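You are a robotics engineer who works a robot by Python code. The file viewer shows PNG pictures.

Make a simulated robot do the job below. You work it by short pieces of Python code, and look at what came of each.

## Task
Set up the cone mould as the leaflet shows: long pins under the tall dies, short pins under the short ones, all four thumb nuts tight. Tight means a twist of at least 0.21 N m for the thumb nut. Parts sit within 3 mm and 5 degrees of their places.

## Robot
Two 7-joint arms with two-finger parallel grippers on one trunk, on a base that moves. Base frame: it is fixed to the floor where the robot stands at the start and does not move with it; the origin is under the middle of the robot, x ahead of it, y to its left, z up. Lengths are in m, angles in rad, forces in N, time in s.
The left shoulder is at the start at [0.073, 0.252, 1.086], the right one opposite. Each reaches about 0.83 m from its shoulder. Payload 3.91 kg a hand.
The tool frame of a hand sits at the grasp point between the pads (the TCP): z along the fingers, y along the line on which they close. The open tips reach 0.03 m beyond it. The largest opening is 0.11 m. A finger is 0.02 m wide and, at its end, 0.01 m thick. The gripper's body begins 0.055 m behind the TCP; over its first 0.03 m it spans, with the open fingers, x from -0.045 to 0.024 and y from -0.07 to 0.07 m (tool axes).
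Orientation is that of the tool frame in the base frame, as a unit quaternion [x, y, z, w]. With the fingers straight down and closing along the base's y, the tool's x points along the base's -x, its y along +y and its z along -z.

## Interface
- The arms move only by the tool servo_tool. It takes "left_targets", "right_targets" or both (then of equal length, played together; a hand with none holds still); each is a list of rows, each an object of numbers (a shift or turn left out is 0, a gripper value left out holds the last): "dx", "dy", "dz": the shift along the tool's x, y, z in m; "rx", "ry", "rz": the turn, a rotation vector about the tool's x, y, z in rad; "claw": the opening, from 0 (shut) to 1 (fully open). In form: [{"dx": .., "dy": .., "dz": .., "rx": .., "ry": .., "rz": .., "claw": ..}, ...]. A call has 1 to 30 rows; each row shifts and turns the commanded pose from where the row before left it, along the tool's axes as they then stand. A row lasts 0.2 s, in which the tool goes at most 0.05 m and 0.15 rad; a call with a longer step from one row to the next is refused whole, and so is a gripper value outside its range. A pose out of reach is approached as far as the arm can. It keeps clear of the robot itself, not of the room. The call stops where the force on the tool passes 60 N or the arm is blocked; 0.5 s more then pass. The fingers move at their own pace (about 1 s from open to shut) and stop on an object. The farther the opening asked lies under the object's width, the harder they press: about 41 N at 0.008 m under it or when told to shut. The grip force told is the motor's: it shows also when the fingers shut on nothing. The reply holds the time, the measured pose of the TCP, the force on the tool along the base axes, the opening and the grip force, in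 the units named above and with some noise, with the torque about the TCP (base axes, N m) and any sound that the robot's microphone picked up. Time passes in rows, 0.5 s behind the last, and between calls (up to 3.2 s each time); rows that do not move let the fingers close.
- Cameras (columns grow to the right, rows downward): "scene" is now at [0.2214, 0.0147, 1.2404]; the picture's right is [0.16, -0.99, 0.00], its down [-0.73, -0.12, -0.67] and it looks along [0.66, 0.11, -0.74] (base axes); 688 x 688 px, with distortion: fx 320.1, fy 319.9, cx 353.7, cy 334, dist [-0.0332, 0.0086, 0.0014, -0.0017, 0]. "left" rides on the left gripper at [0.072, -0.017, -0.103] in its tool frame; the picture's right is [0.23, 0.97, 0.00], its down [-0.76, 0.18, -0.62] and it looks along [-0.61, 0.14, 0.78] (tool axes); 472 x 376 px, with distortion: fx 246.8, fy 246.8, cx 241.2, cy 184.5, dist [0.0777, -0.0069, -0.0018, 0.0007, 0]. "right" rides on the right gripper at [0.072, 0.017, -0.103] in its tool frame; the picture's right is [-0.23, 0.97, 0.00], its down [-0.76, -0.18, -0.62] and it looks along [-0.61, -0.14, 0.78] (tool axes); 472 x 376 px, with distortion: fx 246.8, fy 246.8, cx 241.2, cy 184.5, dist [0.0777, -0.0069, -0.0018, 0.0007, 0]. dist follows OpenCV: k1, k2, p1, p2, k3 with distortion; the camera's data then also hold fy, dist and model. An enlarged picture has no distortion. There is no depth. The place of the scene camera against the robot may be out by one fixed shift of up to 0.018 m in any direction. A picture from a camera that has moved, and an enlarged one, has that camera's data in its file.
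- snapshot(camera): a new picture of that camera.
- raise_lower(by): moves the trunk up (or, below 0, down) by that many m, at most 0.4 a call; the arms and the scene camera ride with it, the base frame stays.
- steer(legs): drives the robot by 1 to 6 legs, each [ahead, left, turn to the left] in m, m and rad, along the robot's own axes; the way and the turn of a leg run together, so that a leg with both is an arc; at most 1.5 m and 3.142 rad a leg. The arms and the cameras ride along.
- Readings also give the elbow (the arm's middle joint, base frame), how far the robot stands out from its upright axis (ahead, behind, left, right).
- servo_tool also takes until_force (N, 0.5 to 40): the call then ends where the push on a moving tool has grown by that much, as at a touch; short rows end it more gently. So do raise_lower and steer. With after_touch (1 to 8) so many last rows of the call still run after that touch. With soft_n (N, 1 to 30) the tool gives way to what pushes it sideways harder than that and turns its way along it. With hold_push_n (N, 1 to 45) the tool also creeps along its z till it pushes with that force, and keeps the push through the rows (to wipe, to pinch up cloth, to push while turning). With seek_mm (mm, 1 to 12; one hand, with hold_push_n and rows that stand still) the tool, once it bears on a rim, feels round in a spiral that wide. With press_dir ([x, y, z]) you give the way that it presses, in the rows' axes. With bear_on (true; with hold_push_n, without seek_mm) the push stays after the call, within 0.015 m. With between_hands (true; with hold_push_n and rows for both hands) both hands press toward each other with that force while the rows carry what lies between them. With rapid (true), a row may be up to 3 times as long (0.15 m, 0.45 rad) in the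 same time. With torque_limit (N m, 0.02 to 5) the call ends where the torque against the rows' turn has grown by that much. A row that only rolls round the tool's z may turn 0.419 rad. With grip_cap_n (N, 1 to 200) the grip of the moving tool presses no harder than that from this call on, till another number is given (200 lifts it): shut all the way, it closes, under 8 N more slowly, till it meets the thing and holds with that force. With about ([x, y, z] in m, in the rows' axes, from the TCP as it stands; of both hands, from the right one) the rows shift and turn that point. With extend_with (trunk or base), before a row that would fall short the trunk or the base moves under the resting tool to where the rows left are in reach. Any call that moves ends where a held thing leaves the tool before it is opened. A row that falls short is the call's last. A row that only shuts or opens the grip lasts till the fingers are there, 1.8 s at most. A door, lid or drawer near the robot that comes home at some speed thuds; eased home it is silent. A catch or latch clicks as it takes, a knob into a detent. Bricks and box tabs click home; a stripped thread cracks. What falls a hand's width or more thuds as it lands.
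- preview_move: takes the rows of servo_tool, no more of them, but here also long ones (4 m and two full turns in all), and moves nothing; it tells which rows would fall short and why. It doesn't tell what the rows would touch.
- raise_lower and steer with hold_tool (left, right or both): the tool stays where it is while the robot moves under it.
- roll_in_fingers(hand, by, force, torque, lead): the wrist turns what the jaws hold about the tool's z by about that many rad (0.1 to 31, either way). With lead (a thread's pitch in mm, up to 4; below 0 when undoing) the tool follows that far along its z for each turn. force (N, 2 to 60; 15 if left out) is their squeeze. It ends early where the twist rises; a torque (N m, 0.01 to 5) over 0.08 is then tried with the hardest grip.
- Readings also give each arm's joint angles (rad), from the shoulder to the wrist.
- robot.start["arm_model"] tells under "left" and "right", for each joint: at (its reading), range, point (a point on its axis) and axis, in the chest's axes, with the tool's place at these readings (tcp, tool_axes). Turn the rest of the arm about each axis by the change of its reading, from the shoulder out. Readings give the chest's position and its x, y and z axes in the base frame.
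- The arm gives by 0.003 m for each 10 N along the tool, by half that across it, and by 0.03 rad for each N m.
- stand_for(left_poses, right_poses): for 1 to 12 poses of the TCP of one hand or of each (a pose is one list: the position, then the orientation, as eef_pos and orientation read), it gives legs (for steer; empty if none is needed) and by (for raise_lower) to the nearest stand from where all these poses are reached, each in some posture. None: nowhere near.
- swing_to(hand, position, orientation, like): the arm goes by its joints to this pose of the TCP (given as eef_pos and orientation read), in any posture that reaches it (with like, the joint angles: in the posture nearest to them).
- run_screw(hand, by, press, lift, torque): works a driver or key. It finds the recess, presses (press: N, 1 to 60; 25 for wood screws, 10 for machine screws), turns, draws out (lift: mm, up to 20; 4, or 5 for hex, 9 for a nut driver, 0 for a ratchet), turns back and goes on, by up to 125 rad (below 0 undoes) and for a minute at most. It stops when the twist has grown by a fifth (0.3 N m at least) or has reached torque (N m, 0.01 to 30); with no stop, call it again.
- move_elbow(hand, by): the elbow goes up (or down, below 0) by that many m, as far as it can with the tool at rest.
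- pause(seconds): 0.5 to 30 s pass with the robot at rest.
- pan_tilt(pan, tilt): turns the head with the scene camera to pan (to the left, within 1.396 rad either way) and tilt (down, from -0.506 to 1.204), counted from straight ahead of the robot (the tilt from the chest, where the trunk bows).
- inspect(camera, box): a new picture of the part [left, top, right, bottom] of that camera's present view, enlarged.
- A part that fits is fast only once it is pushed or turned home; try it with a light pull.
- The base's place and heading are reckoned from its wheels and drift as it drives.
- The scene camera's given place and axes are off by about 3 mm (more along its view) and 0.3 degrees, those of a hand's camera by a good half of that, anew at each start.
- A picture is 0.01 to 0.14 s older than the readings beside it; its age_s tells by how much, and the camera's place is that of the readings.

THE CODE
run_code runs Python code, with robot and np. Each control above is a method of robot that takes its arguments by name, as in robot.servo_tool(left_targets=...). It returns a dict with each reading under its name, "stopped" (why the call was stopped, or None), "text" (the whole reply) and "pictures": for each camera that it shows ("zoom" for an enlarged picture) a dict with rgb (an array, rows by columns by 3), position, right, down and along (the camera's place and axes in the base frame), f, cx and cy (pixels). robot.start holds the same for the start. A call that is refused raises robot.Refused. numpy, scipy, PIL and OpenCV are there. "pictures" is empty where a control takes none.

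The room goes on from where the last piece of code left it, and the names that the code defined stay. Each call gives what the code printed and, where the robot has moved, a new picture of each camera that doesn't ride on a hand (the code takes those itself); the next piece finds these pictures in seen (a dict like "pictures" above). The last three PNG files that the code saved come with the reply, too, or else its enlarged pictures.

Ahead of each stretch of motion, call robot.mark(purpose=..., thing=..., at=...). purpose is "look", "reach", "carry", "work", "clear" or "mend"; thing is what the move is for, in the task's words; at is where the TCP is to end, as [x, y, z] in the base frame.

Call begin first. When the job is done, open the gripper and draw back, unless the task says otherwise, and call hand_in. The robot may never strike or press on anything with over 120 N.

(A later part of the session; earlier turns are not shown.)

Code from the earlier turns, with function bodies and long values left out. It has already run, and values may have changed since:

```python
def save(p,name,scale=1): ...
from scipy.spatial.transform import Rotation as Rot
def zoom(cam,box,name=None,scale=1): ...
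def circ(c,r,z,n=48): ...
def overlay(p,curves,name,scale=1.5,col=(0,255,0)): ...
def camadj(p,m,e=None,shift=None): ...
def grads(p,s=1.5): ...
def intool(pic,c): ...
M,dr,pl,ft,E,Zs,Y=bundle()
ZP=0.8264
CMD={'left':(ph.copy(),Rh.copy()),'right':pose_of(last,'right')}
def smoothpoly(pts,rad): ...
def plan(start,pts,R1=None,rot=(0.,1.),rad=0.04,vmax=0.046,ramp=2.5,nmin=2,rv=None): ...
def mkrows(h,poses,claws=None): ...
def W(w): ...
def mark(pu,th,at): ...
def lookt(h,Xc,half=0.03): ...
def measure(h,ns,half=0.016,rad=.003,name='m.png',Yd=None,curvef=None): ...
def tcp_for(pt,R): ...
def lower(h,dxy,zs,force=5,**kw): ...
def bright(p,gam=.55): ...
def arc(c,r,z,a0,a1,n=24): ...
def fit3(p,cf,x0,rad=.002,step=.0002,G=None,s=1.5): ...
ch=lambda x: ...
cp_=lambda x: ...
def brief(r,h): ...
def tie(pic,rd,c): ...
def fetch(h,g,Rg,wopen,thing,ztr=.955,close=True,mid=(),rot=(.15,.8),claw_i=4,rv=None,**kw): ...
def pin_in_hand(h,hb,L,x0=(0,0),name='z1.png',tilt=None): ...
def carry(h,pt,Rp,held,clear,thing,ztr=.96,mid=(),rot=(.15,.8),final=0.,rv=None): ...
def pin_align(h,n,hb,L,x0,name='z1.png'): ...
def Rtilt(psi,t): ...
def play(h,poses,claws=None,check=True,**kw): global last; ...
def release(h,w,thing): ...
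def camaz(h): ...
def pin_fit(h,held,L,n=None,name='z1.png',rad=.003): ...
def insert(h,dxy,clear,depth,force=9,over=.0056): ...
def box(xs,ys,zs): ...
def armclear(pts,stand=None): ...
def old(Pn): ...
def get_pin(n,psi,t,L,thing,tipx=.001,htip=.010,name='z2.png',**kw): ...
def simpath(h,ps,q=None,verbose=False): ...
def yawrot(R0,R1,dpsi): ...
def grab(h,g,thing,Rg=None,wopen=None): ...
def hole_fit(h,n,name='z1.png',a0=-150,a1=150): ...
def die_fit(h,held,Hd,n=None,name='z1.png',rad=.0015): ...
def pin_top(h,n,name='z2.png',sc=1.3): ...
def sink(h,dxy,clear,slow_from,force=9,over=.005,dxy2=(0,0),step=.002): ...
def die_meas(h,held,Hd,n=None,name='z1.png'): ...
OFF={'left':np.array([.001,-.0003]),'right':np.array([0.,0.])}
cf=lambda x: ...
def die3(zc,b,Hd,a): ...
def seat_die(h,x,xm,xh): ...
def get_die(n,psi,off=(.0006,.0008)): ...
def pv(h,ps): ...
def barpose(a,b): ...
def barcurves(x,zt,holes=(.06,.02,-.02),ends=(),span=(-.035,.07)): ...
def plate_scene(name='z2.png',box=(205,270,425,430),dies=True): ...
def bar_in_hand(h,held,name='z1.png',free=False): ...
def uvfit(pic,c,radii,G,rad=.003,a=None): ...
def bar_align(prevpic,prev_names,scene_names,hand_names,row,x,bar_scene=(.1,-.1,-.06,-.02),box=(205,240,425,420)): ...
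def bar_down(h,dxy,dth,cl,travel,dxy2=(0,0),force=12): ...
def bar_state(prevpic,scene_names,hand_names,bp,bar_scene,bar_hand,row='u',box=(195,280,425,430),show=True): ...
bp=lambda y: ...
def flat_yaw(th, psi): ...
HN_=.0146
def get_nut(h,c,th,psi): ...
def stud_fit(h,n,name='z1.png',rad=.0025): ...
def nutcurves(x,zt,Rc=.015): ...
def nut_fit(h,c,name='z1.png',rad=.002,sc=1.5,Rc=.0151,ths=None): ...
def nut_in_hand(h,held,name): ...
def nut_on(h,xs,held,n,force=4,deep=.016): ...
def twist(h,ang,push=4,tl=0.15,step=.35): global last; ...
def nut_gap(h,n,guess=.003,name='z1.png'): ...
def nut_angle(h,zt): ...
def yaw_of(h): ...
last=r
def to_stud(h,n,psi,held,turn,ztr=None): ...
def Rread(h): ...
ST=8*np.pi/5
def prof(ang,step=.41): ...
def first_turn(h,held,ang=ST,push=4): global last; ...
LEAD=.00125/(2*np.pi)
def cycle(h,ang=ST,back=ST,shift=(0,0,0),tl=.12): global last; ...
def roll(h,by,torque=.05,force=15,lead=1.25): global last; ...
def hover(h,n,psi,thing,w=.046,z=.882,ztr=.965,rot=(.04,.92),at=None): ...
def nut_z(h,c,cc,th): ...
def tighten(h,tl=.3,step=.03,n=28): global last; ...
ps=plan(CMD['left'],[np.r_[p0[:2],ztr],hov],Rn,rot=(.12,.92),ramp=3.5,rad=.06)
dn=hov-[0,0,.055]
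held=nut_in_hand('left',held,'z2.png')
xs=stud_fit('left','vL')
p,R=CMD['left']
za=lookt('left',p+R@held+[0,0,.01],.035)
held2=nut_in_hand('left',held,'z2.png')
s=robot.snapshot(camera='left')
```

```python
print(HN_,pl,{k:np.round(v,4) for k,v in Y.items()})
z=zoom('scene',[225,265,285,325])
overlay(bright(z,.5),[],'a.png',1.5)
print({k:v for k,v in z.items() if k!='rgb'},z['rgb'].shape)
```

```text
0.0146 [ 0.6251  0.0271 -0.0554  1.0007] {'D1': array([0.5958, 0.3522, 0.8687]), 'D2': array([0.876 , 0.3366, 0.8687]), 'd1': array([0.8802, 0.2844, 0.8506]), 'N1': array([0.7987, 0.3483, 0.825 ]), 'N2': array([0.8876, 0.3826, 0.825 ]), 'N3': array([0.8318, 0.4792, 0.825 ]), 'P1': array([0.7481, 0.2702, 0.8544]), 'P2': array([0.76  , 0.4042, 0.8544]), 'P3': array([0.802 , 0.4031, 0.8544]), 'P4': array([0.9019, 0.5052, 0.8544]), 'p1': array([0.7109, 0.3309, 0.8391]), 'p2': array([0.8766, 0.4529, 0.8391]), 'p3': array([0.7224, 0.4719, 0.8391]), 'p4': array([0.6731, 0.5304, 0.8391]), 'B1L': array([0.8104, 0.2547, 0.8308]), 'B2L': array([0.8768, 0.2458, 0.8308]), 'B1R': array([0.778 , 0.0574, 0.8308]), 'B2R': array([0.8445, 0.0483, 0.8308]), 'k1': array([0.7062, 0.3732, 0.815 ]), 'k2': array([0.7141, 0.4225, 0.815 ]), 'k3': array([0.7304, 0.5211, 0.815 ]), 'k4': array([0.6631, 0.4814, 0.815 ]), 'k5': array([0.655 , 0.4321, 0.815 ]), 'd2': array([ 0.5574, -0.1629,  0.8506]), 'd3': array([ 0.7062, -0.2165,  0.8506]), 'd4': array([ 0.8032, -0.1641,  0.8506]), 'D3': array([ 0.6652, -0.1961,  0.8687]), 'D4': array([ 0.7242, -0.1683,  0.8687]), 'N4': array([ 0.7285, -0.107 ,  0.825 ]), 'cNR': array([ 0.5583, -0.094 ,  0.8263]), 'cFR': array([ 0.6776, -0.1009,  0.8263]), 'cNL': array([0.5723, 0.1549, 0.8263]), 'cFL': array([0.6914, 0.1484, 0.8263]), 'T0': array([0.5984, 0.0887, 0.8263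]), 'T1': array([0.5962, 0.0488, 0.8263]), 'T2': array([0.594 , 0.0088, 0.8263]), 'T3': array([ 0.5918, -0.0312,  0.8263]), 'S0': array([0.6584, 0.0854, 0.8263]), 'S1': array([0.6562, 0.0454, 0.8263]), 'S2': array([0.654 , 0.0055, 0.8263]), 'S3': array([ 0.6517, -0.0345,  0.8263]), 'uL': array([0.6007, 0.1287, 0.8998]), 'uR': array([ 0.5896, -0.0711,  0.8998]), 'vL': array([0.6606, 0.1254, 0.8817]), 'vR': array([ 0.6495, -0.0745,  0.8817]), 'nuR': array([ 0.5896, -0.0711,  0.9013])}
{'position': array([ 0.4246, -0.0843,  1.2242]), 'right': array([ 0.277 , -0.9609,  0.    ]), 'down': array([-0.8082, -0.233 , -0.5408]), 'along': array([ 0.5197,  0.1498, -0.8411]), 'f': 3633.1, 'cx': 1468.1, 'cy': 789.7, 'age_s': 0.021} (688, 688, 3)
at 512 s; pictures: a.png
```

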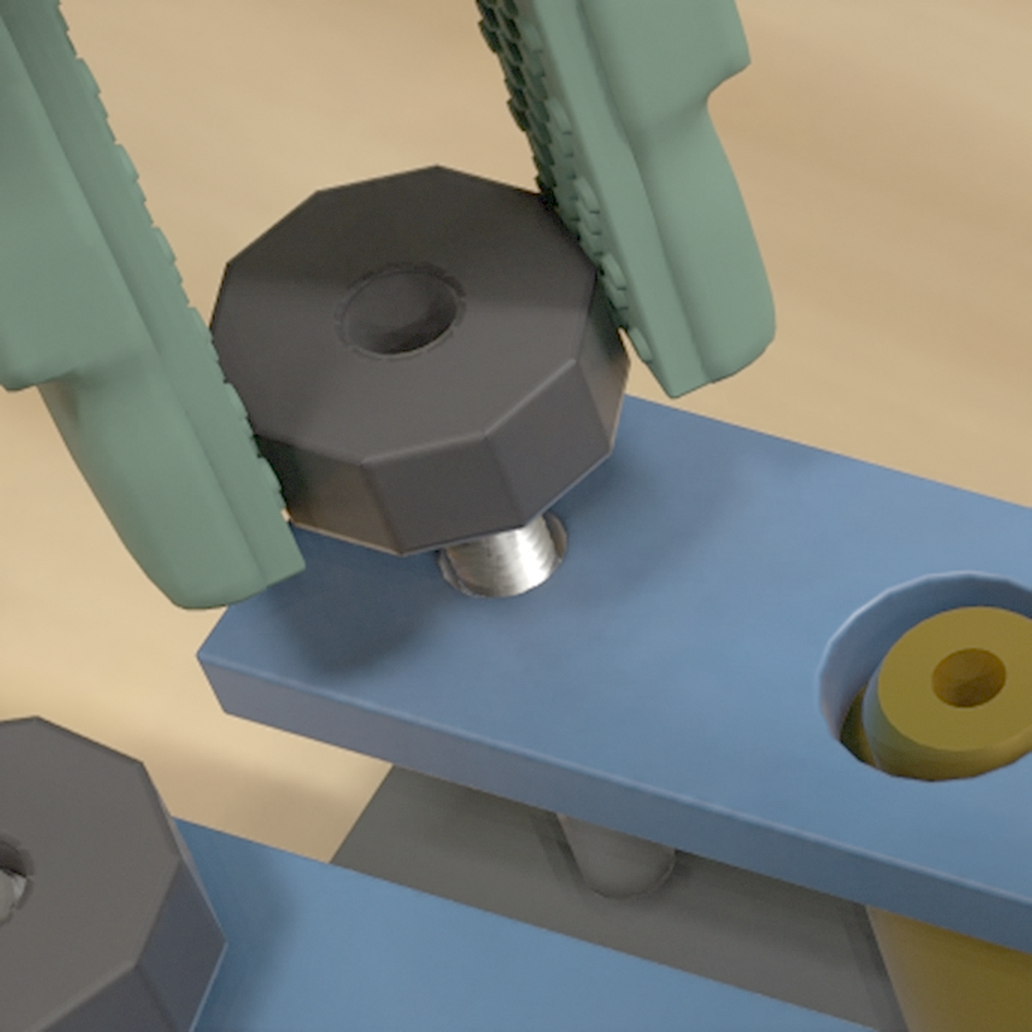

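```python
zs=camadj(z,M['s']) if 's' in M else z
def bp(p,uv,zz):
    v=np.array(p['along'])+np.array(p['right'])*(uv[0]-p['cx'])/p['f']+np.array(p['down'])*(uv[1]-p['cy'])/p['f']
    return np.array(p['position'])+v*(zz-p['position'][2])/v[2]
f=lambda u:(np.array(u)+.5)/1.5-.5
b0=bp(zs,f((620,856)),ZP);b1=bp(zs,f((503,555)),.8674);print(b0,b1)
G=grads(zs,1.5)
xh,s=fit3(zs,lambda x:[arc(x,.0045,.8674,120,330,40)],b1[:2],rad=.001,G=G);print('hole',xh,s)
for zt in (.8955,.8963,.8975,.8987):
    c=bp(zs,f((402,311)),zt)
    x,s=max((fit3(zs,lambda x:nutcurves(x,zt,.0149),[*c[:2],t/100],rad=.001,step=.0004,G=G) for t in np.linspace(0,np.pi/5,9,endpoint=False)),key=lambda a:a[1])
    print(zt,c.round(4),x[:2].round(4),'nut - hole',((x[:2]-xh)*1000).round(2),'nut - foot',((x[:2]-b0[:2])*1000).round(2))
overlay(bright(zs,.5),nutcurves(x,zt,.0149)+[circ(xh,.0045,.8674,40),circ(b0[:2],.004,ZP,40),circ(xh,.004,.8817,40)],'a.png',1.5)
# left camera: uL stud top, S0 die bore
for n,c,rr in (('uL',Y['uL'],.0029),('S0',np.r_[Y['S0'][:2],ZP+.0402],.0022)):
    za=lookt('left',c,.02);x,s=fit3(za,lambda x:[circ(x,rr,c[2],40)],c[:2]+OFF['left'],rad=.003);print(n,((x-c[:2])*1000).round(2),s)
    overlay(bright(za,.7),[circ(x,rr,c[2],40)],'z%s.png'%n,1.2)
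```

```text
[0.6614 0.1269 0.8264] [0.6618 0.1266 0.8674]
hole [0.6616 0.127 ] 0.46879054799761777
0.8955 [0.6628 0.1276 0.8955] [0.663  0.1279] nut - hole [1.37 0.88] nut - foot [1.59 1.01]
0.8963 [0.6622 0.1271 0.8963] [0.6624 0.1273] nut - hole [0.78 0.36] nut - foot [1.01 0.49]
0.8975 [0.6613 0.1263 0.8975] [0.6613 0.1264] nut - hole [-0.3  -0.54] nut - foot [-0.07 -0.41]
0.8987 [0.6604 0.1255 0.8987] [0.6604 0.1257] nut - hole [-1.21 -1.32] nut - foot [-0.99 -1.19]
uL [1.43 0.01] 0.5471716409401303
S0 [ 3.01 -0.01] 0.24648516512424062
at 512 s; pictures: a.png, zuL.png, zS0.png
```

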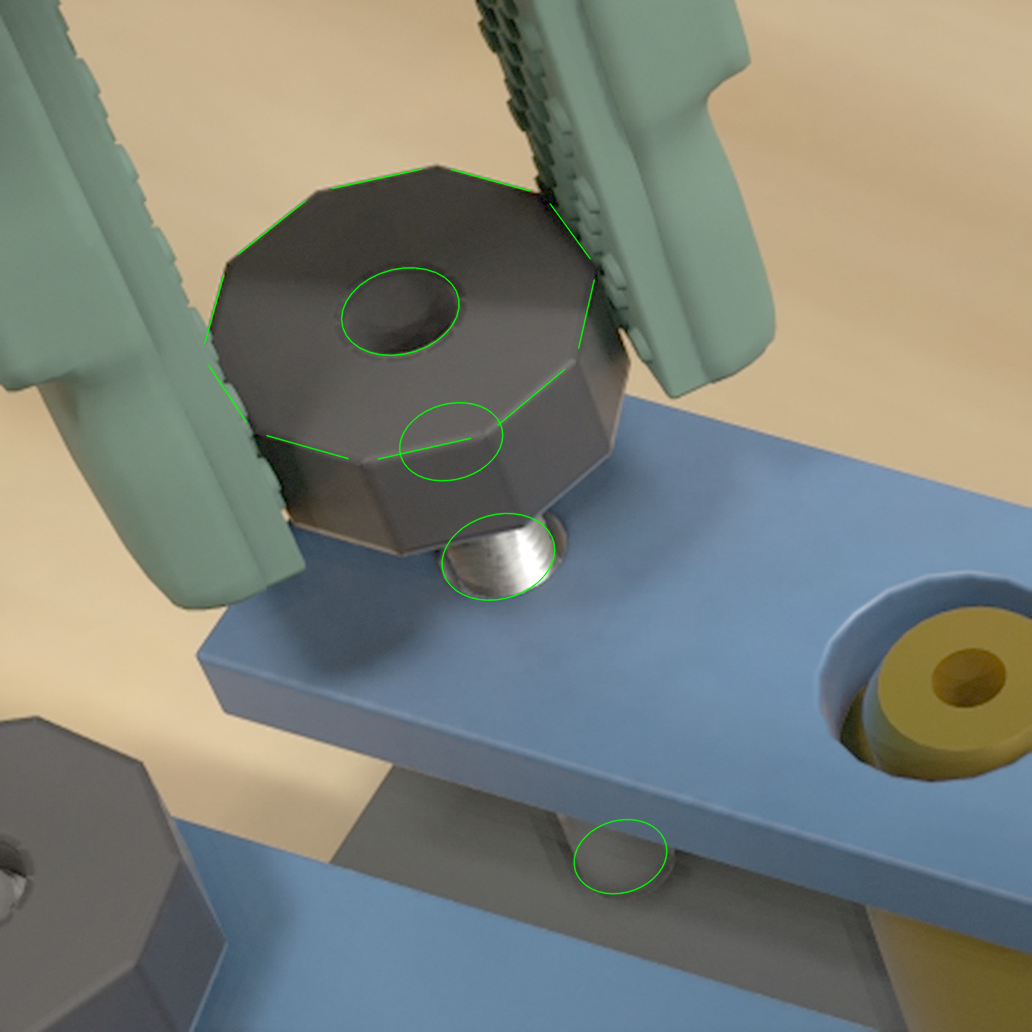

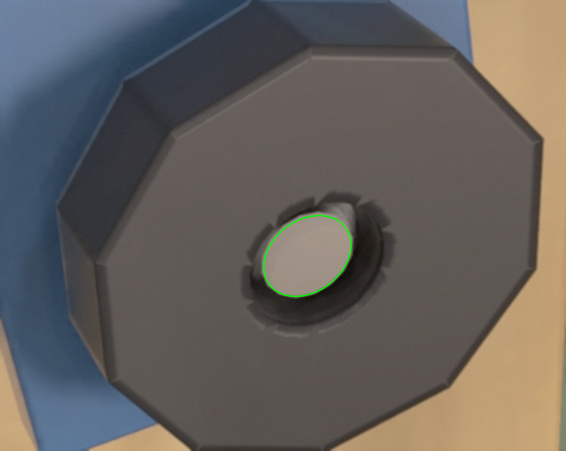

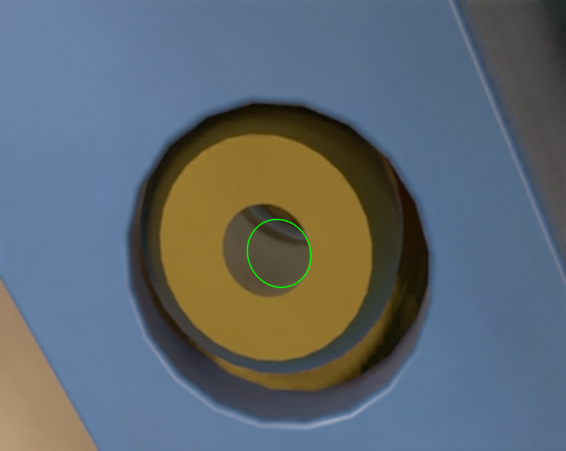

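```python
p0,R0=CMD['left'];sh=np.array([-.00055,-.0005,0])
mark('carry','thumb nut',p0+sh-[0,0,.01])
ps=[(p0+sh,R0)]+[(p0+sh-[0,0,k*.0013],R0) for k in range(1,14)]
r=play('left',ps,until_force=5)
p,R=CMD['left'];print('nut bottom below stud top mm',(Y['vL'][2]-(p+R@held)[2])*1000)
z=zoom('scene',[225,265,285,325]);overlay(bright(z,.5),[],'a.png',1)
za=lookt('left',p+R@held+[0,0,.01],.03);overlay(bright(za,.6),[],'z1.png',1.2)
```

```text
left t 514.9 p [0.6611 0.1255 0.9098] yaw 49.5 F [-0.1, 0.2, 0.4] T [-0.02, 0.0, 0.0] w 0.0289 g 41.1 
   q [1.794, 1.11, -1.152, 2.251, 1.55, -1.763, 2.147] elb [0.5481, 0.4072, 1.0422] chz 1.0944
   >> stopped in row 10 (left hand): the force on the tool changed by as much as was asked; the commanded pose now lies on the row's line, as far along as the tool got
nut bottom below stud top mm 5.4300919254491875
at 515 s; pictures: scene, a.png, z1.png
```

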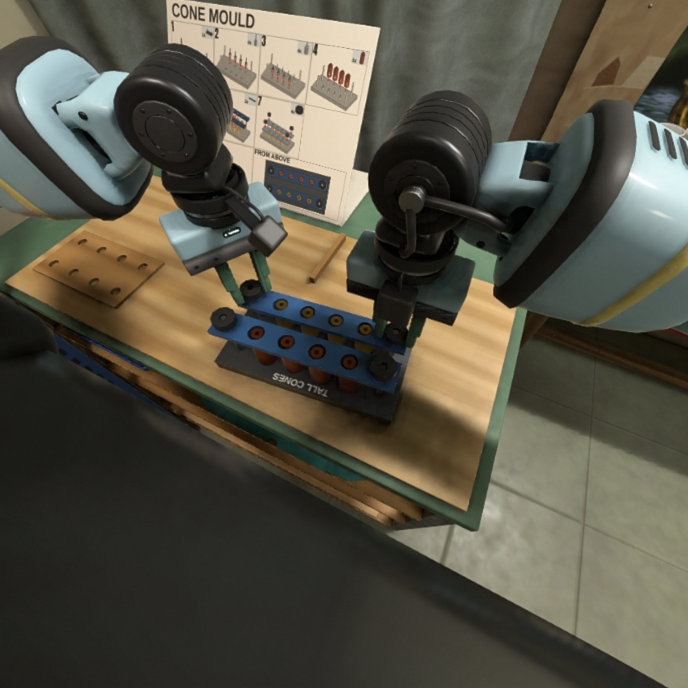

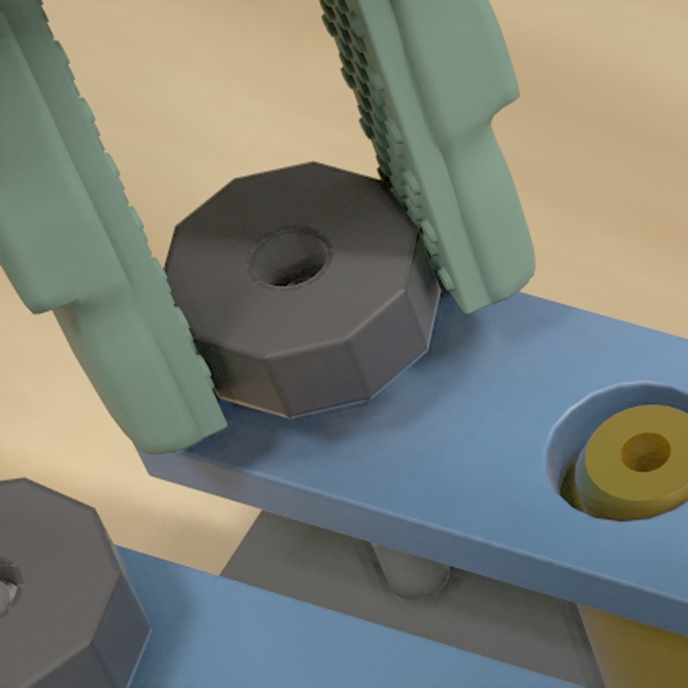

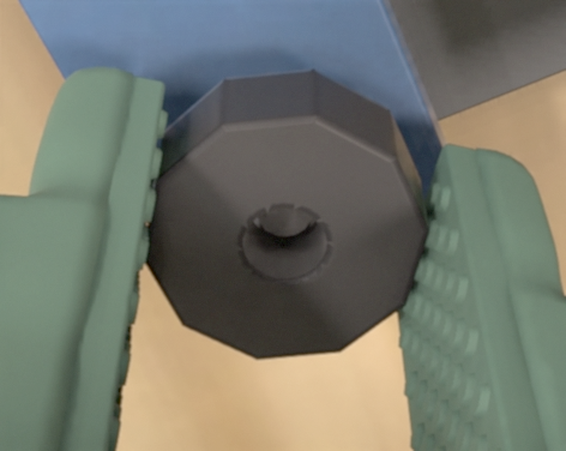

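```python
r=first_turn('left',held2,ang=4.92)
print(r['text'].split('left joints allow')[1][:80])
dd=nut_gap('left','vL',.006,'z1.png')
```

```text
left t 518.6 p [0.6623 0.1249 0.9082] yaw 127.9 F [2.5, 1.2, 5.3] T [0.04, 0.03, 0.02] w 0.0289 g 41.5 
   q [1.707, 1.089, -1.052, 2.251, 1.525, -1.808, -2.772] elb [0.5475, 0.4037, 1.0286] chz 1.0944
Traceback (most recent call last):
  File "code114", line 2, in <module>
    print(r['text'].split('left joints allow')[1][:80])
          ~^^^^^^^^
TypeError: 'NoneType' object is not subscriptable
at 519 s; pictures: scene
```

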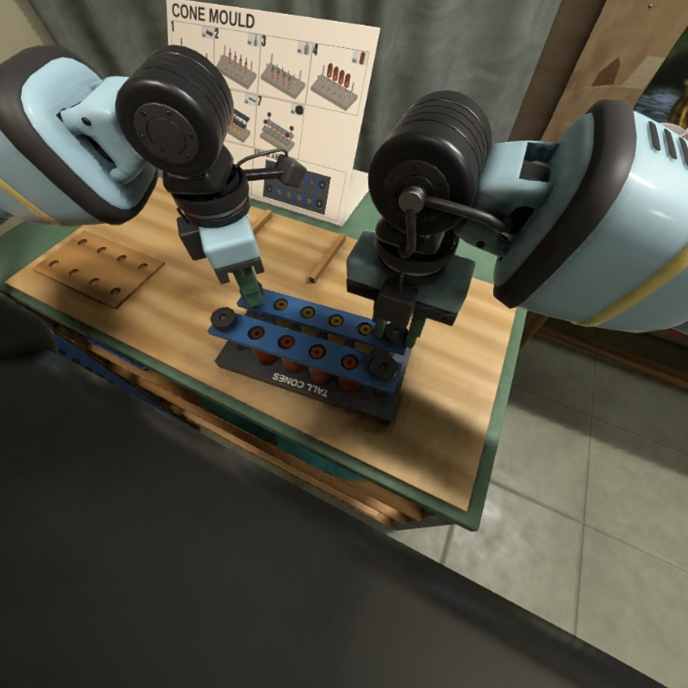

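```python
dd=nut_gap('left','vL',.006,'z1.png')
mark('work','thumb nut',CMD['left'][0]-[0,0,.004])
tot=4.92
for i in range(3):
    r=cycle('left',shift=np.array([.00025,.00012,0]) if i==0 else np.zeros(3));tot+=ST
    dd=nut_gap('left','vL',.005-.001*i,'z2.png')
    if r['stopped'] or np.hypot(*r['left_contact_force'][:2])>6: break
print(tot)
z=zoom('scene',[205,275,425,430],'a.png',1.4)
```

```text
nut centre - tool [-0.59  0.69] stud top below nut top 5.6 mm 0.62
left t 526.5 p [0.6604 0.1255 0.9046] yaw 127.9 F [0.6, 1.0, 0.3] T [-0.01, -0.03, -0.06] w 0.0289 g 40.6 
   q [1.679, 1.087, -1.038, 2.253, 1.511, -1.808, -2.777] elb [0.546, 0.3985, 1.024] chz 1.0972
nut centre - tool [-1.27  1.07] stud top below nut top 4.8 mm 0.73
left t 533.9 p [0.6605 0.1254 0.9047] yaw 128.0 F [-0.3, -0.5, 3.6] T [0.02, 0.06, -0.02] w 0.0289 g 40.7 
   q [1.71, 1.093, -1.063, 2.251, 1.524, -1.801, -2.773] elb [0.5452, 0.4018, 1.0285] chz 1.0925
nut centre - tool [-0.64  0.58] stud top below nut top 3.5 mm 0.82
left t 541.2 p [0.6618 0.125  0.9026] yaw 128.0 F [0.7, -0.5, 0.1] T [0.01, -0.01, 0.07] w 0.0289 g 41.1 
   q [1.676, 1.086, -1.033, 2.251, 1.508, -1.812, -2.775] elb [0.5461, 0.3992, 1.0239] chz 1.0944
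nut centre - tool [-1.18  1.  ] stud top below nut top 2.7 mm 0.81
19.99964473723101
at 541 s; pictures: scene, z1.png, z2.png, a.png
```

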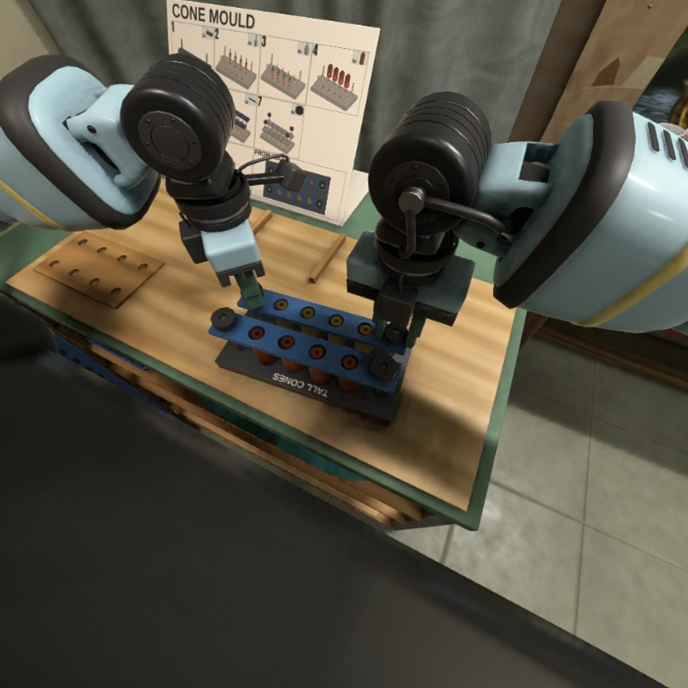

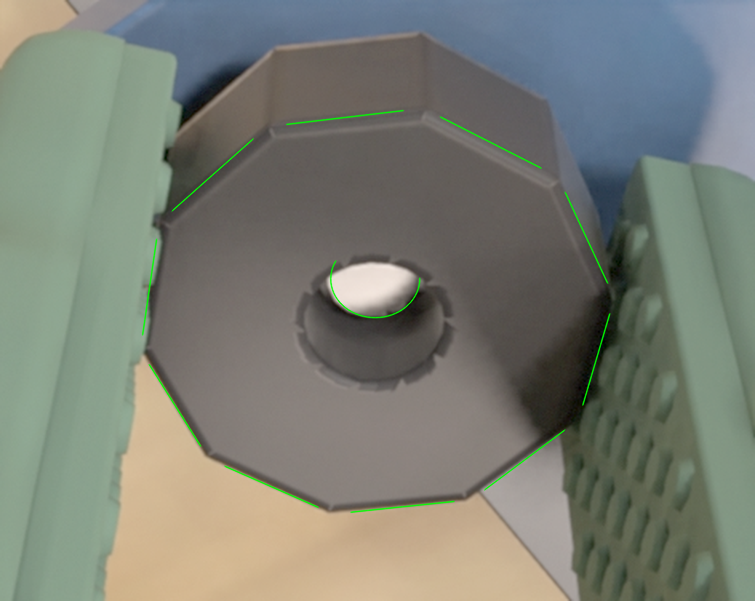

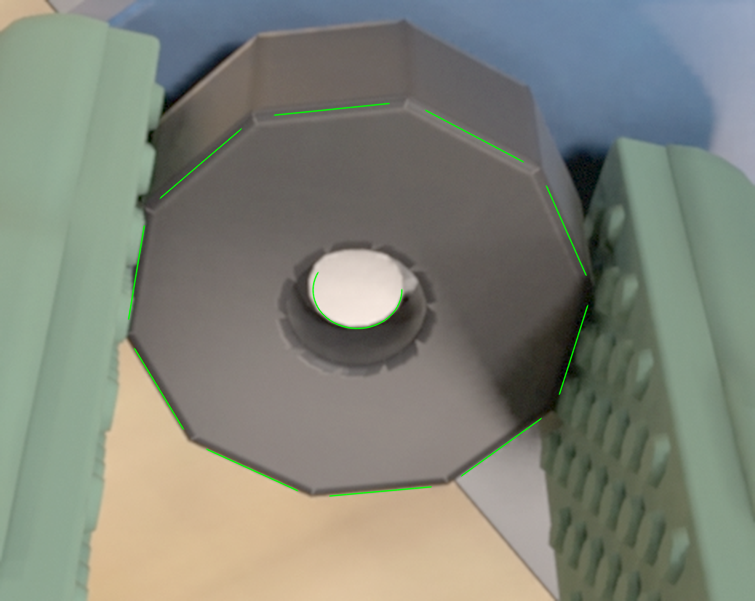

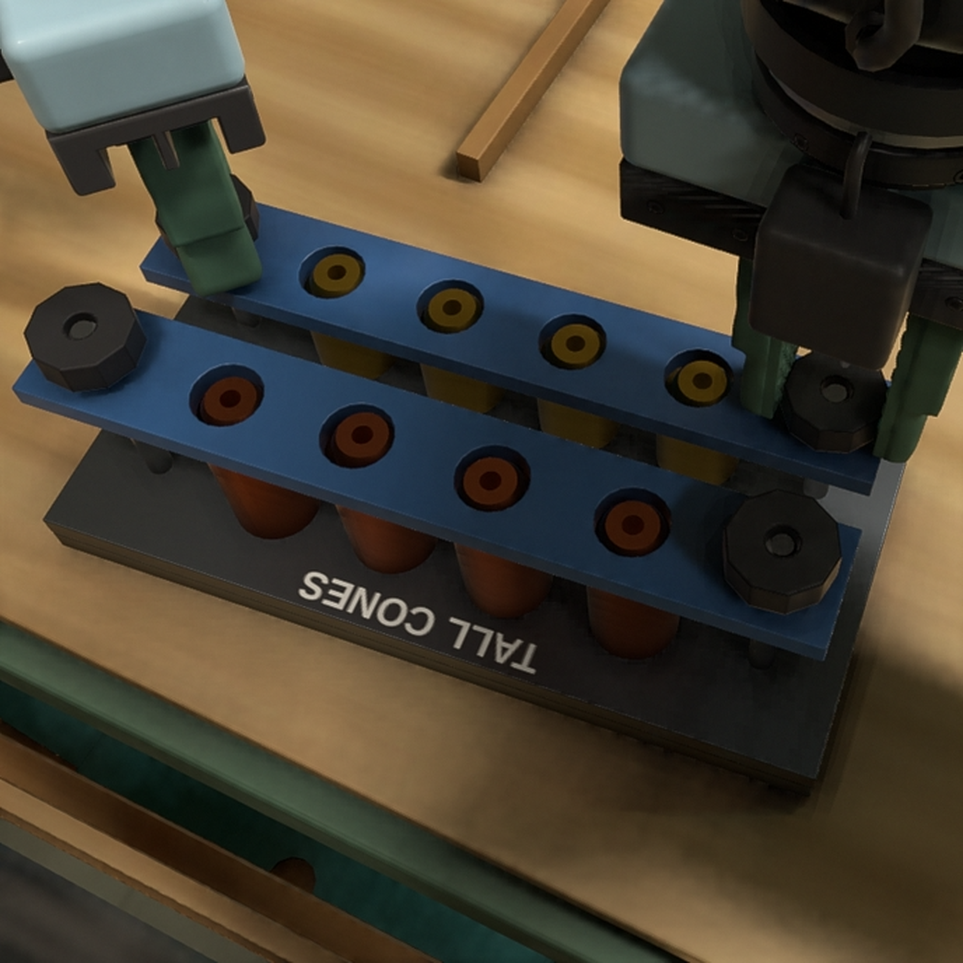

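```python
r=cycle('left',shift=np.array([0,0,0.]));tot+=ST
print('right F',r['right_contact_force'],r['right_torque'])
dd=nut_gap('left','vL',.002,'z2.png')
z=zoom('scene',[205,275,425,430],'a.png',1.4)
```

```text
left t 548.0 p [0.6607 0.1261 0.9022] yaw 127.9 F [-0.3, -0.2, -0.3] T [0.02, -0.01, 0.04] w 0.0289 g 41.1 
   q [1.684, 1.089, -1.047, 2.251, 1.508, -1.805, -2.777] elb [0.5469, 0.4037, 1.0242] chz 1.094
right F [-0.2, 0.5, 0.0] [0.01, 0.02, 0.0]
nut centre - tool [-1.41  1.2 ] stud top below nut top 1.8 mm 0.79
at 548 s; pictures: scene, z2.png, a.png
```

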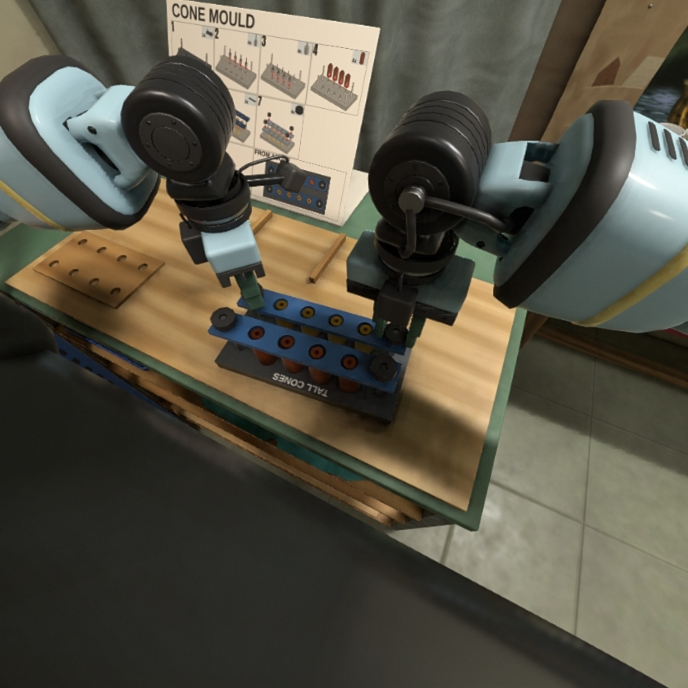

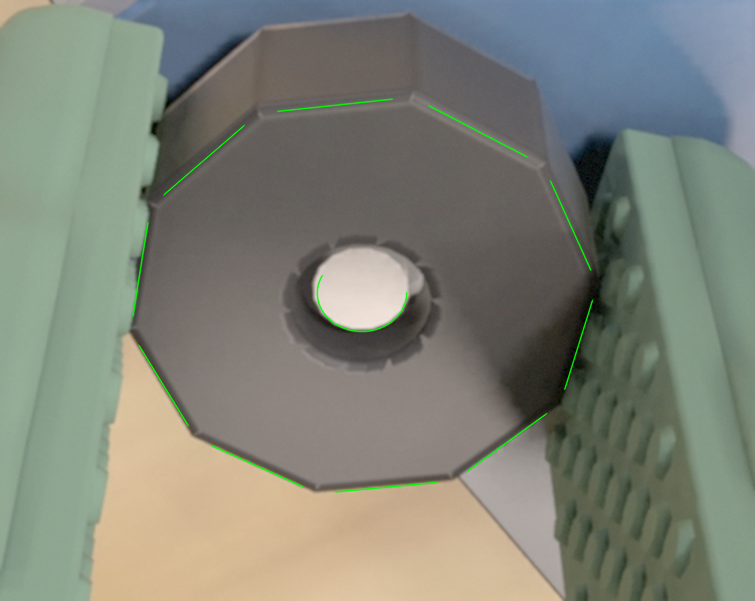

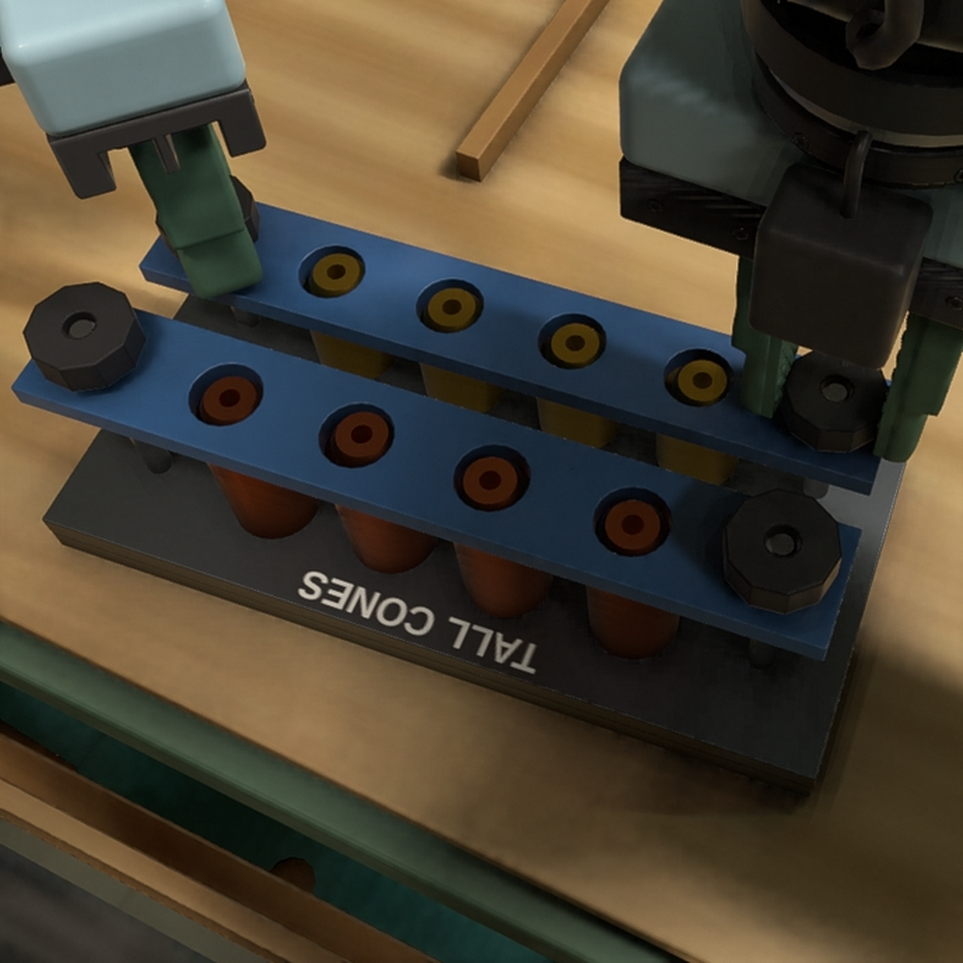

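```python
h='left';p0,R0=CMD[h];mark('work','thumb nut',p0-[0,0,.0005])
back=np.pi;pre=[dict(claw=W(.040))]+[dict(rz=float(-a)) for a in prof(back,.418)]+[dict(claw=0.)]
n=30-len(pre);st=[.25,.25,.2,.2]+[.11]*(n-4);print(n,sum(st))
rows=pre+[dict(rz=a,dz=float(a*LEAD)) for a in st]
r=robot.servo_tool(left_targets=rows,torque_limit=.24);last=r;brief(r,h)
Rm,_=Rread(h);CMD[h]=(p0-[0,0,.0004],Rm)
print('right F',r['right_contact_force'],r['right_torque'])
dd=nut_gap('left','vL',.0015,'z2.png')
```

```text
19 2.55
left t 552.5 p [0.6606 0.1259 0.9018] yaw -101.2 F [0.9, 0.7, -0.1] T [-0.03, -0.06, -0.24] w 0.0289 g 40.5 
   q [1.656, 1.08, -1.011, 2.255, 1.501, -1.822, -0.489] elb [0.5467, 0.4017, 1.0165] chz 1.0929
   >> stopped in row 16 (left hand): the torque grew by the amount asked; the commanded pose is now the measured one
right F [0.0, 0.6, 0.6] [-0.07, -0.01, 0.02]
nut centre - tool [-0.1  -1.89] stud top below nut top 1.9 mm 0.62
at 552 s; pictures: scene, z2.png
```

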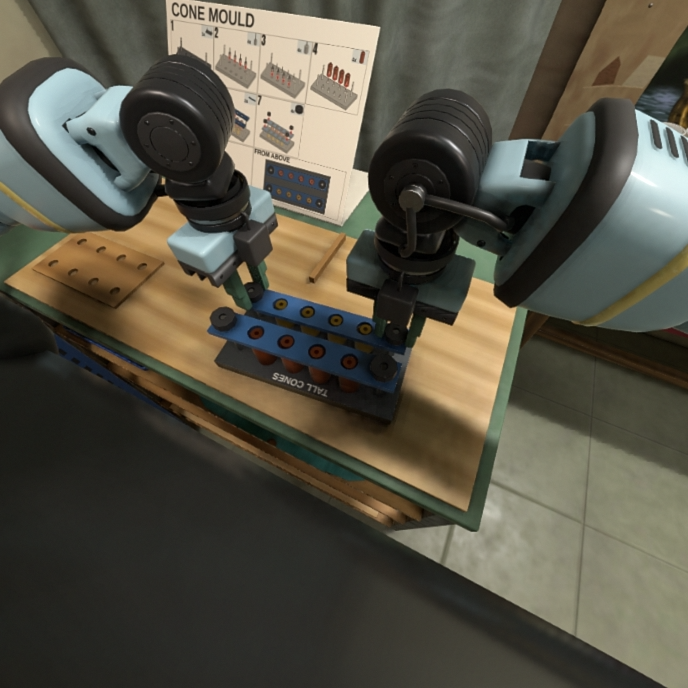

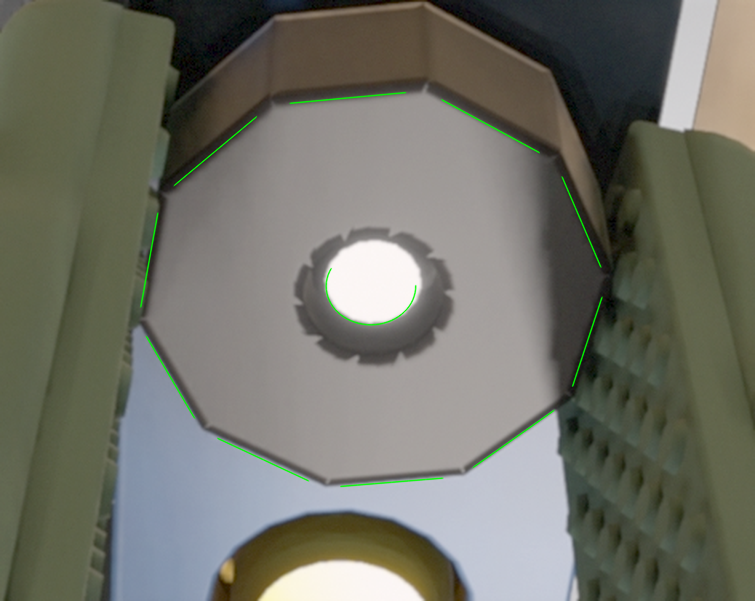

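```python
r=tighten('right',tl=.3,step=.048,n=28)
print('left F',r['left_contact_force'],r['left_torque'])
dd=nut_gap('right','vR',.0015,'z2.png')
```

```text
right t 559.7 p [ 0.6499 -0.0741  0.9037] yaw 107.2 F [0.1, -0.4, -0.3] T [0.1, 0.06, -0.19] w 0.0286 g 40.8 
   q [1.988, -0.003, -1.412, 1.62, -1.688, 1.737, 2.707] elb [0.5783, -0.3701, 1.0439] chz 1.0929
   >> stopped in row 25 (right hand): the torque grew by the amount asked; the commanded pose is now the measured one
turned 1.152 rad
left F [-1.1, 0.2, -0.8] [0.04, -0.28, 0.0]
nut centre - tool [0.08 0.06] stud top below nut top 1.7 mm 0.68
at 560 s; pictures: scene, z2.png
```

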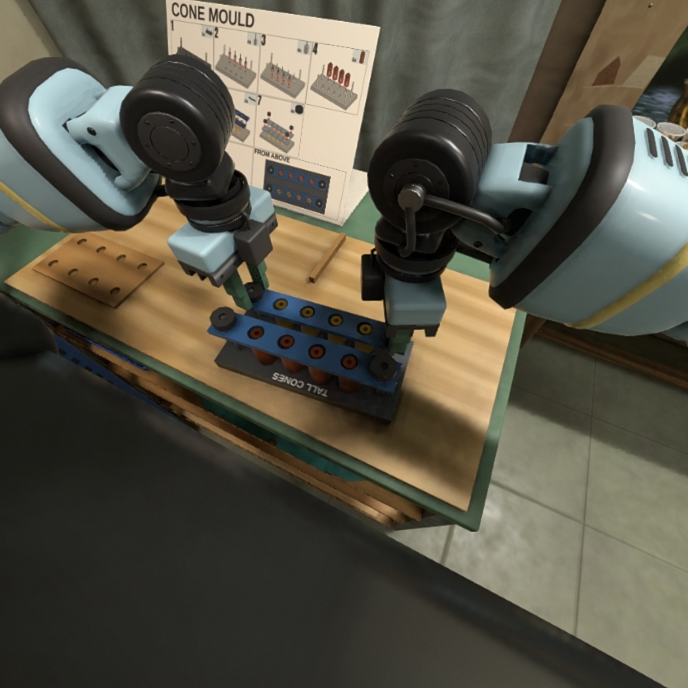

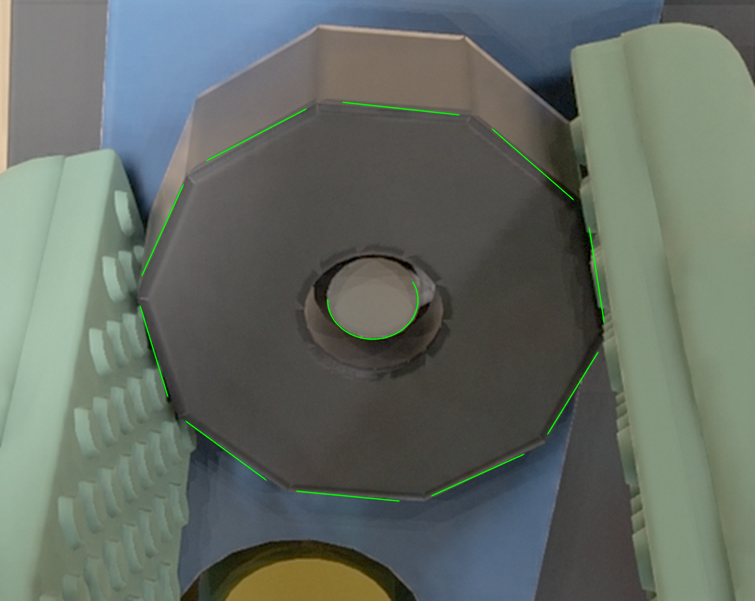

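```python
mark('work','thumb nut',CMD['left'][0])
L=[dict(rz=.036)]*5+[dict()]*3;Rr=[dict(rz=.018)]*5+[dict()]*3
L=[dict(x) if x else dict(dx=0.) for x in L];Rr=[dict(x) if x else dict(dx=0.) for x in Rr]
r=robot.servo_tool(left_targets=L,right_targets=Rr,torque_limit=.75);last=r;print(r['text'])
```

```text
time_s: 562.1
left_eef_pos: [0.6607, 0.1262, 0.9018]
left_orientation: [0.823, 0.568, 0.001, 0.0]
left_contact_force: [1.3, -0.6, 0.6]
left_mean force: [0.12, 0.19, 0.14]
left_torque: [0.06, 0.18, 0.12]
left_gripper_width: 0.0281
left_finger_force: 41.1
left_joint angles: [1.655, 1.08, -1.009, 2.255, 1.501, -1.822, -0.658]
left_elbow: [0.5467, 0.4017, 1.0165]
right_eef_pos: [0.6499, -0.0741, 0.9037]
right_orientation: [0.782, -0.624, 0.001, 0.002]
right_contact_force: [0.6, -0.1, 0.6]
right_mean force: [0.43, -0.27, 0.09]
right_torque: [0.07, 0.04, 0.18]
right_gripper_width: 0.0286
right_finger_force: 41.6
right_joint angles: [1.986, -0.003, -1.41, 1.62, -1.689, 1.74, 2.78]
right_elbow: [0.5788, -0.3717, 1.0453]
left joints allow a turn about the tool's z of: [2.269, -3.665]
right joints allow a turn about the tool's z of: [0.175, -5.76]
trunk travel left (down, up): [-0.346, 0.168]
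robot x, y, heading: [0.2177, -0.0841, -0.168]
stands out: [0.485, 0.307, 0.607, 0.309]
chest position: [0.2732, -0.0943, 1.0929]
chest axes: [[0.8452, -0.1445, -0.5146], [0.1685, 0.9857, 0.0], [0.5072, -0.0867, 0.8574]]
head pan, tilt: [0.45, 1.0]
stops so far: 1
at 562 s; pictures: scene
```

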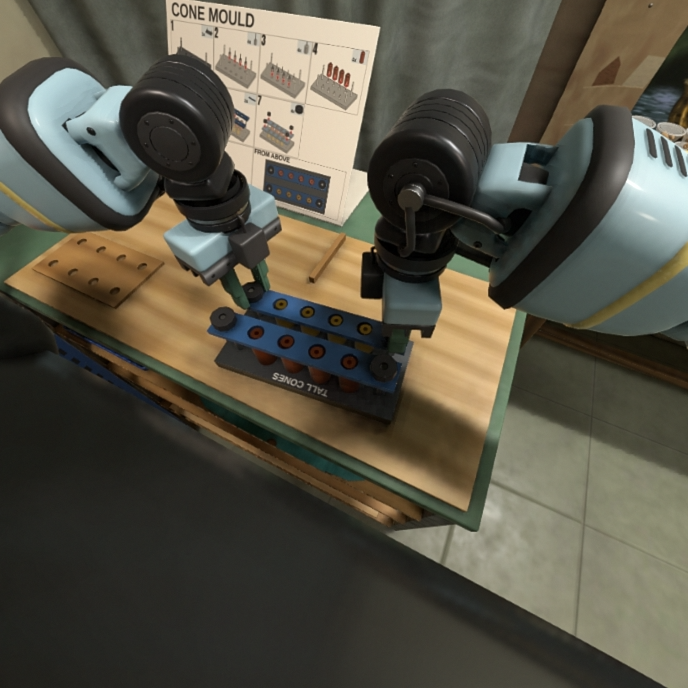

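```python
for h,a in (('left',.18),('right',.09)):
    CMD[h]=(CMD[h][0],CMD[h][1]@Rot.from_rotvec([0,0,a]).as_matrix())
    Rm,_=Rread(h);print(h,'cmd-meas mrad',(Rot.from_matrix(Rm@CMD[h][1].T).as_rotvec()*1000).round(1))
nut_gap('left','vL',.0015,'z1.png');nut_gap('right','vR',.0015,'z2.png')
```

```text
left cmd-meas mrad [-1.5  0.3 11.8]
right cmd-meas mrad [-3.5  0.5 15.1]
nut centre - tool [-0.38 -2.23] stud top below nut top 2.0 mm 0.68
nut centre - tool [0.09 0.03] stud top below nut top 1.7 mm 0.67
at 562 s; pictures: z1.png, z2.png
```

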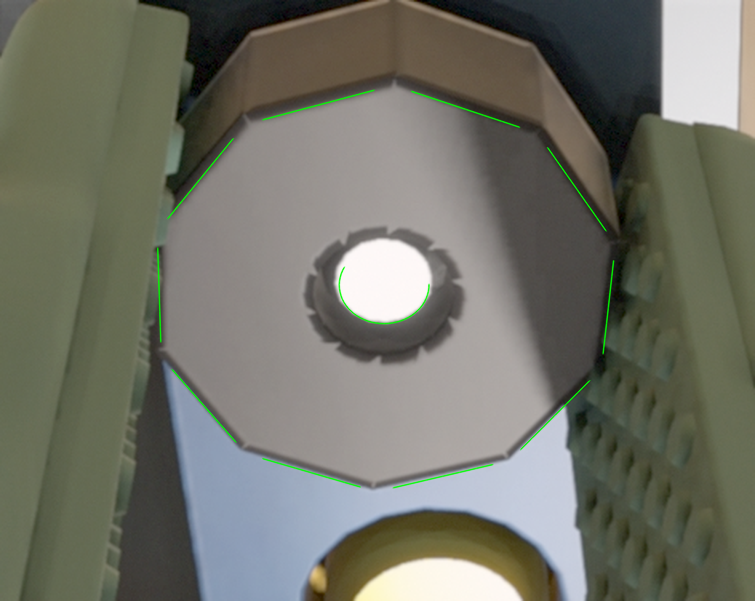

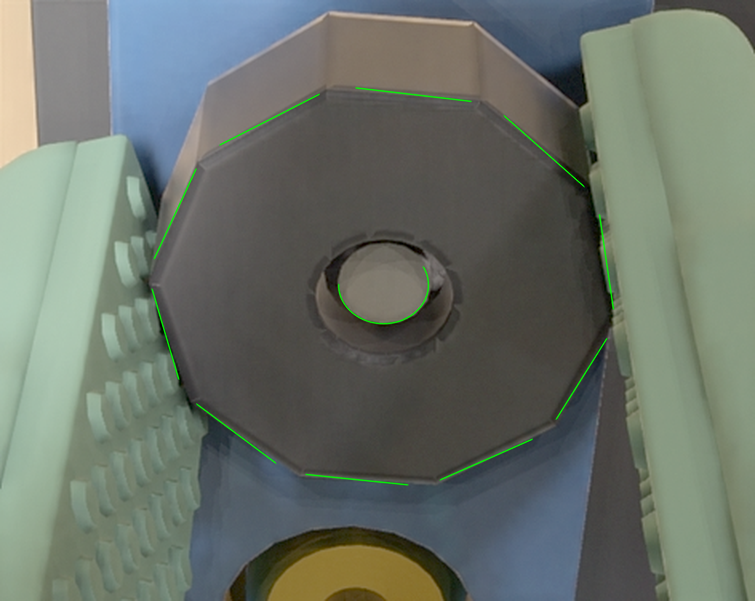

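```python
for i in range(5):
    r=robot.pause(seconds=.5);last=r
    print(r['time_s'],'L',r['left_contact_force'],r['left_torque'],r['left_gripper_width'],r['left_finger_force'],r['left_joint angles'][6],'R',r['right_contact_force'],r['right_torque'],r['right_gripper_width'],r['right_joint angles'][6])
nut_gap('left','vL',.0015,'z1.png')
```

```text
562.6 L [0.2, -0.2, 0.8] [0.07, -0.24, 0.03] 0.0281 40.8 -0.661 R [0.2, 0.6, -0.8] [-0.01, 0.33, 0.14] 0.0286 2.782
563.1 L [0.0, 0.4, 0.2] [-0.12, -0.1, 0.06] 0.0281 40.9 -0.661 R [-0.4, 0.0, 0.2] [-0.01, 0.22, 0.09] 0.0286 2.782
563.6 L [0.2, -0.8, 1.1] [-0.06, 0.28, -0.07] 0.0281 41.0 -0.663 R [-0.2, 0.1, 0.7] [0.0, -0.14, 0.02] 0.0286 2.784
564.1 L [-0.1, 0.2, 0.5] [0.08, -0.15, -0.01] 0.0281 41.3 -0.663 R [-0.2, 0.2, 0.8] [0.03, 0.14, 0.1] 0.0286 2.784
564.7 L [-0.6, -0.1, 0.0] [-0.07, -0.16, -0.11] 0.0281 41.1 -0.665 R [0.6, -0.3, 1.1] [0.07, 0.03, 0.09] 0.0286 2.784
nut centre - tool [-0.41 -2.21] stud top below nut top 1.9 mm 0.69
at 565 s; pictures: scene, z1.png
```

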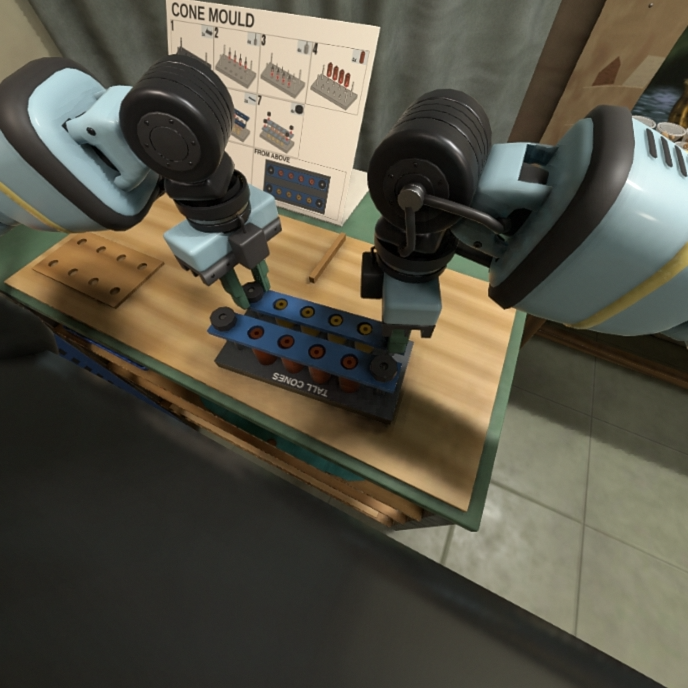

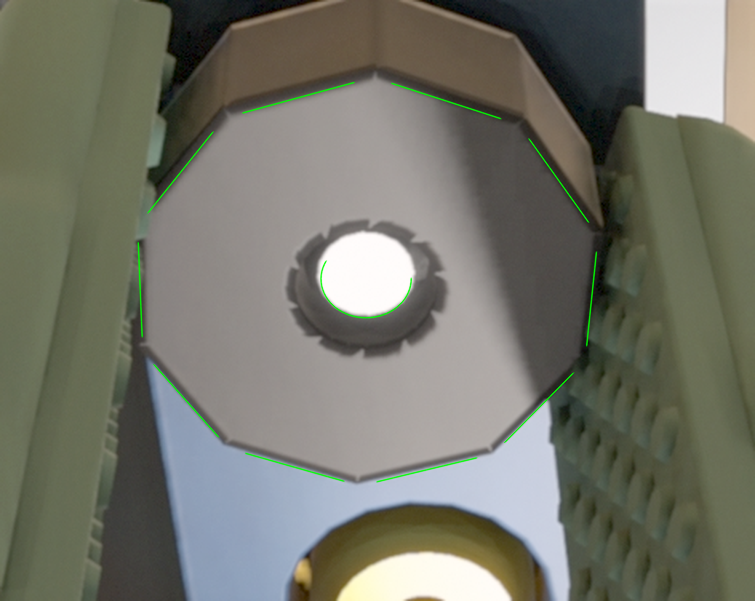

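```python
def corner(h,n):
    p,R=CMD[h];zt=Y[n][2]+.0017;za=lookt(h,np.r_[p[:2],zt],.024);G=grads(za,1.5)
    x,s=max((fit3(za,lambda x:nutcurves(x,zt,.0151),[*p[:2],t/100],rad=.003,step=.0004,G=G) for t in np.linspace(0,np.pi/5,9,endpoint=False)),key=lambda a:a[1])
    return np.degrees(x[2]*100)%36,x[:2]-p[:2],s
h='left';Rm,_=Rread(h);CMD[h]=(CMD[h][0],Rm);a0=corner(h,'vL');print(a0,np.degrees(yaw_of(h)),corner('right','vR'),np.degrees(yaw_of('right')))
p0,R0=CMD[h];mark('work','thumb nut',p0)
rows=[dict(claw=W(.036)),dict(rz=-.165),dict(dx=0.),dict(claw=0.)]+[dict(rz=.05)]*8
r=robot.servo_tool(left_targets=rows,torque_limit=.3);last=r;brief(r,h)
Rm,_=Rread(h);CMD[h]=(p0,Rm);print(corner(h,'vL'),np.degrees(yaw_of(h)))
nut_gap('left','vL',.0015,'z1.png')
```

```text
(np.float64(8.629460120361417), array([-0.0004, -0.0022]), np.float64(0.46690247678696234)) -111.07584710402078 (np.float64(27.923286071243513), array([ 0.0001, -0.0001]), np.float64(0.3615354069658212)) 101.93473803539491
left t 566.9 p [0.6607 0.1264 0.9019] yaw -103.2 F [1.0, 0.0, -1.2] T [0.1, 0.06, -0.37] w 0.0286 g 40.6 
   q [1.648, 1.079, -1.0, 2.255, 1.499, -1.827, -0.527] elb [0.5434, 0.4019, 1.014] chz 1.0929
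   >> stopped in row 6 (left hand): the torque grew by the amount asked; the commanded pose is now the measured one
(np.float64(9.311117115346265), array([-0.0003, -0.0023]), np.float64(0.4830031663802249)) -103.22571823904612
nut centre - tool [-0.3  -2.39] stud top below nut top 1.9 mm 0.64
at 567 s; pictures: scene, z1.png
```

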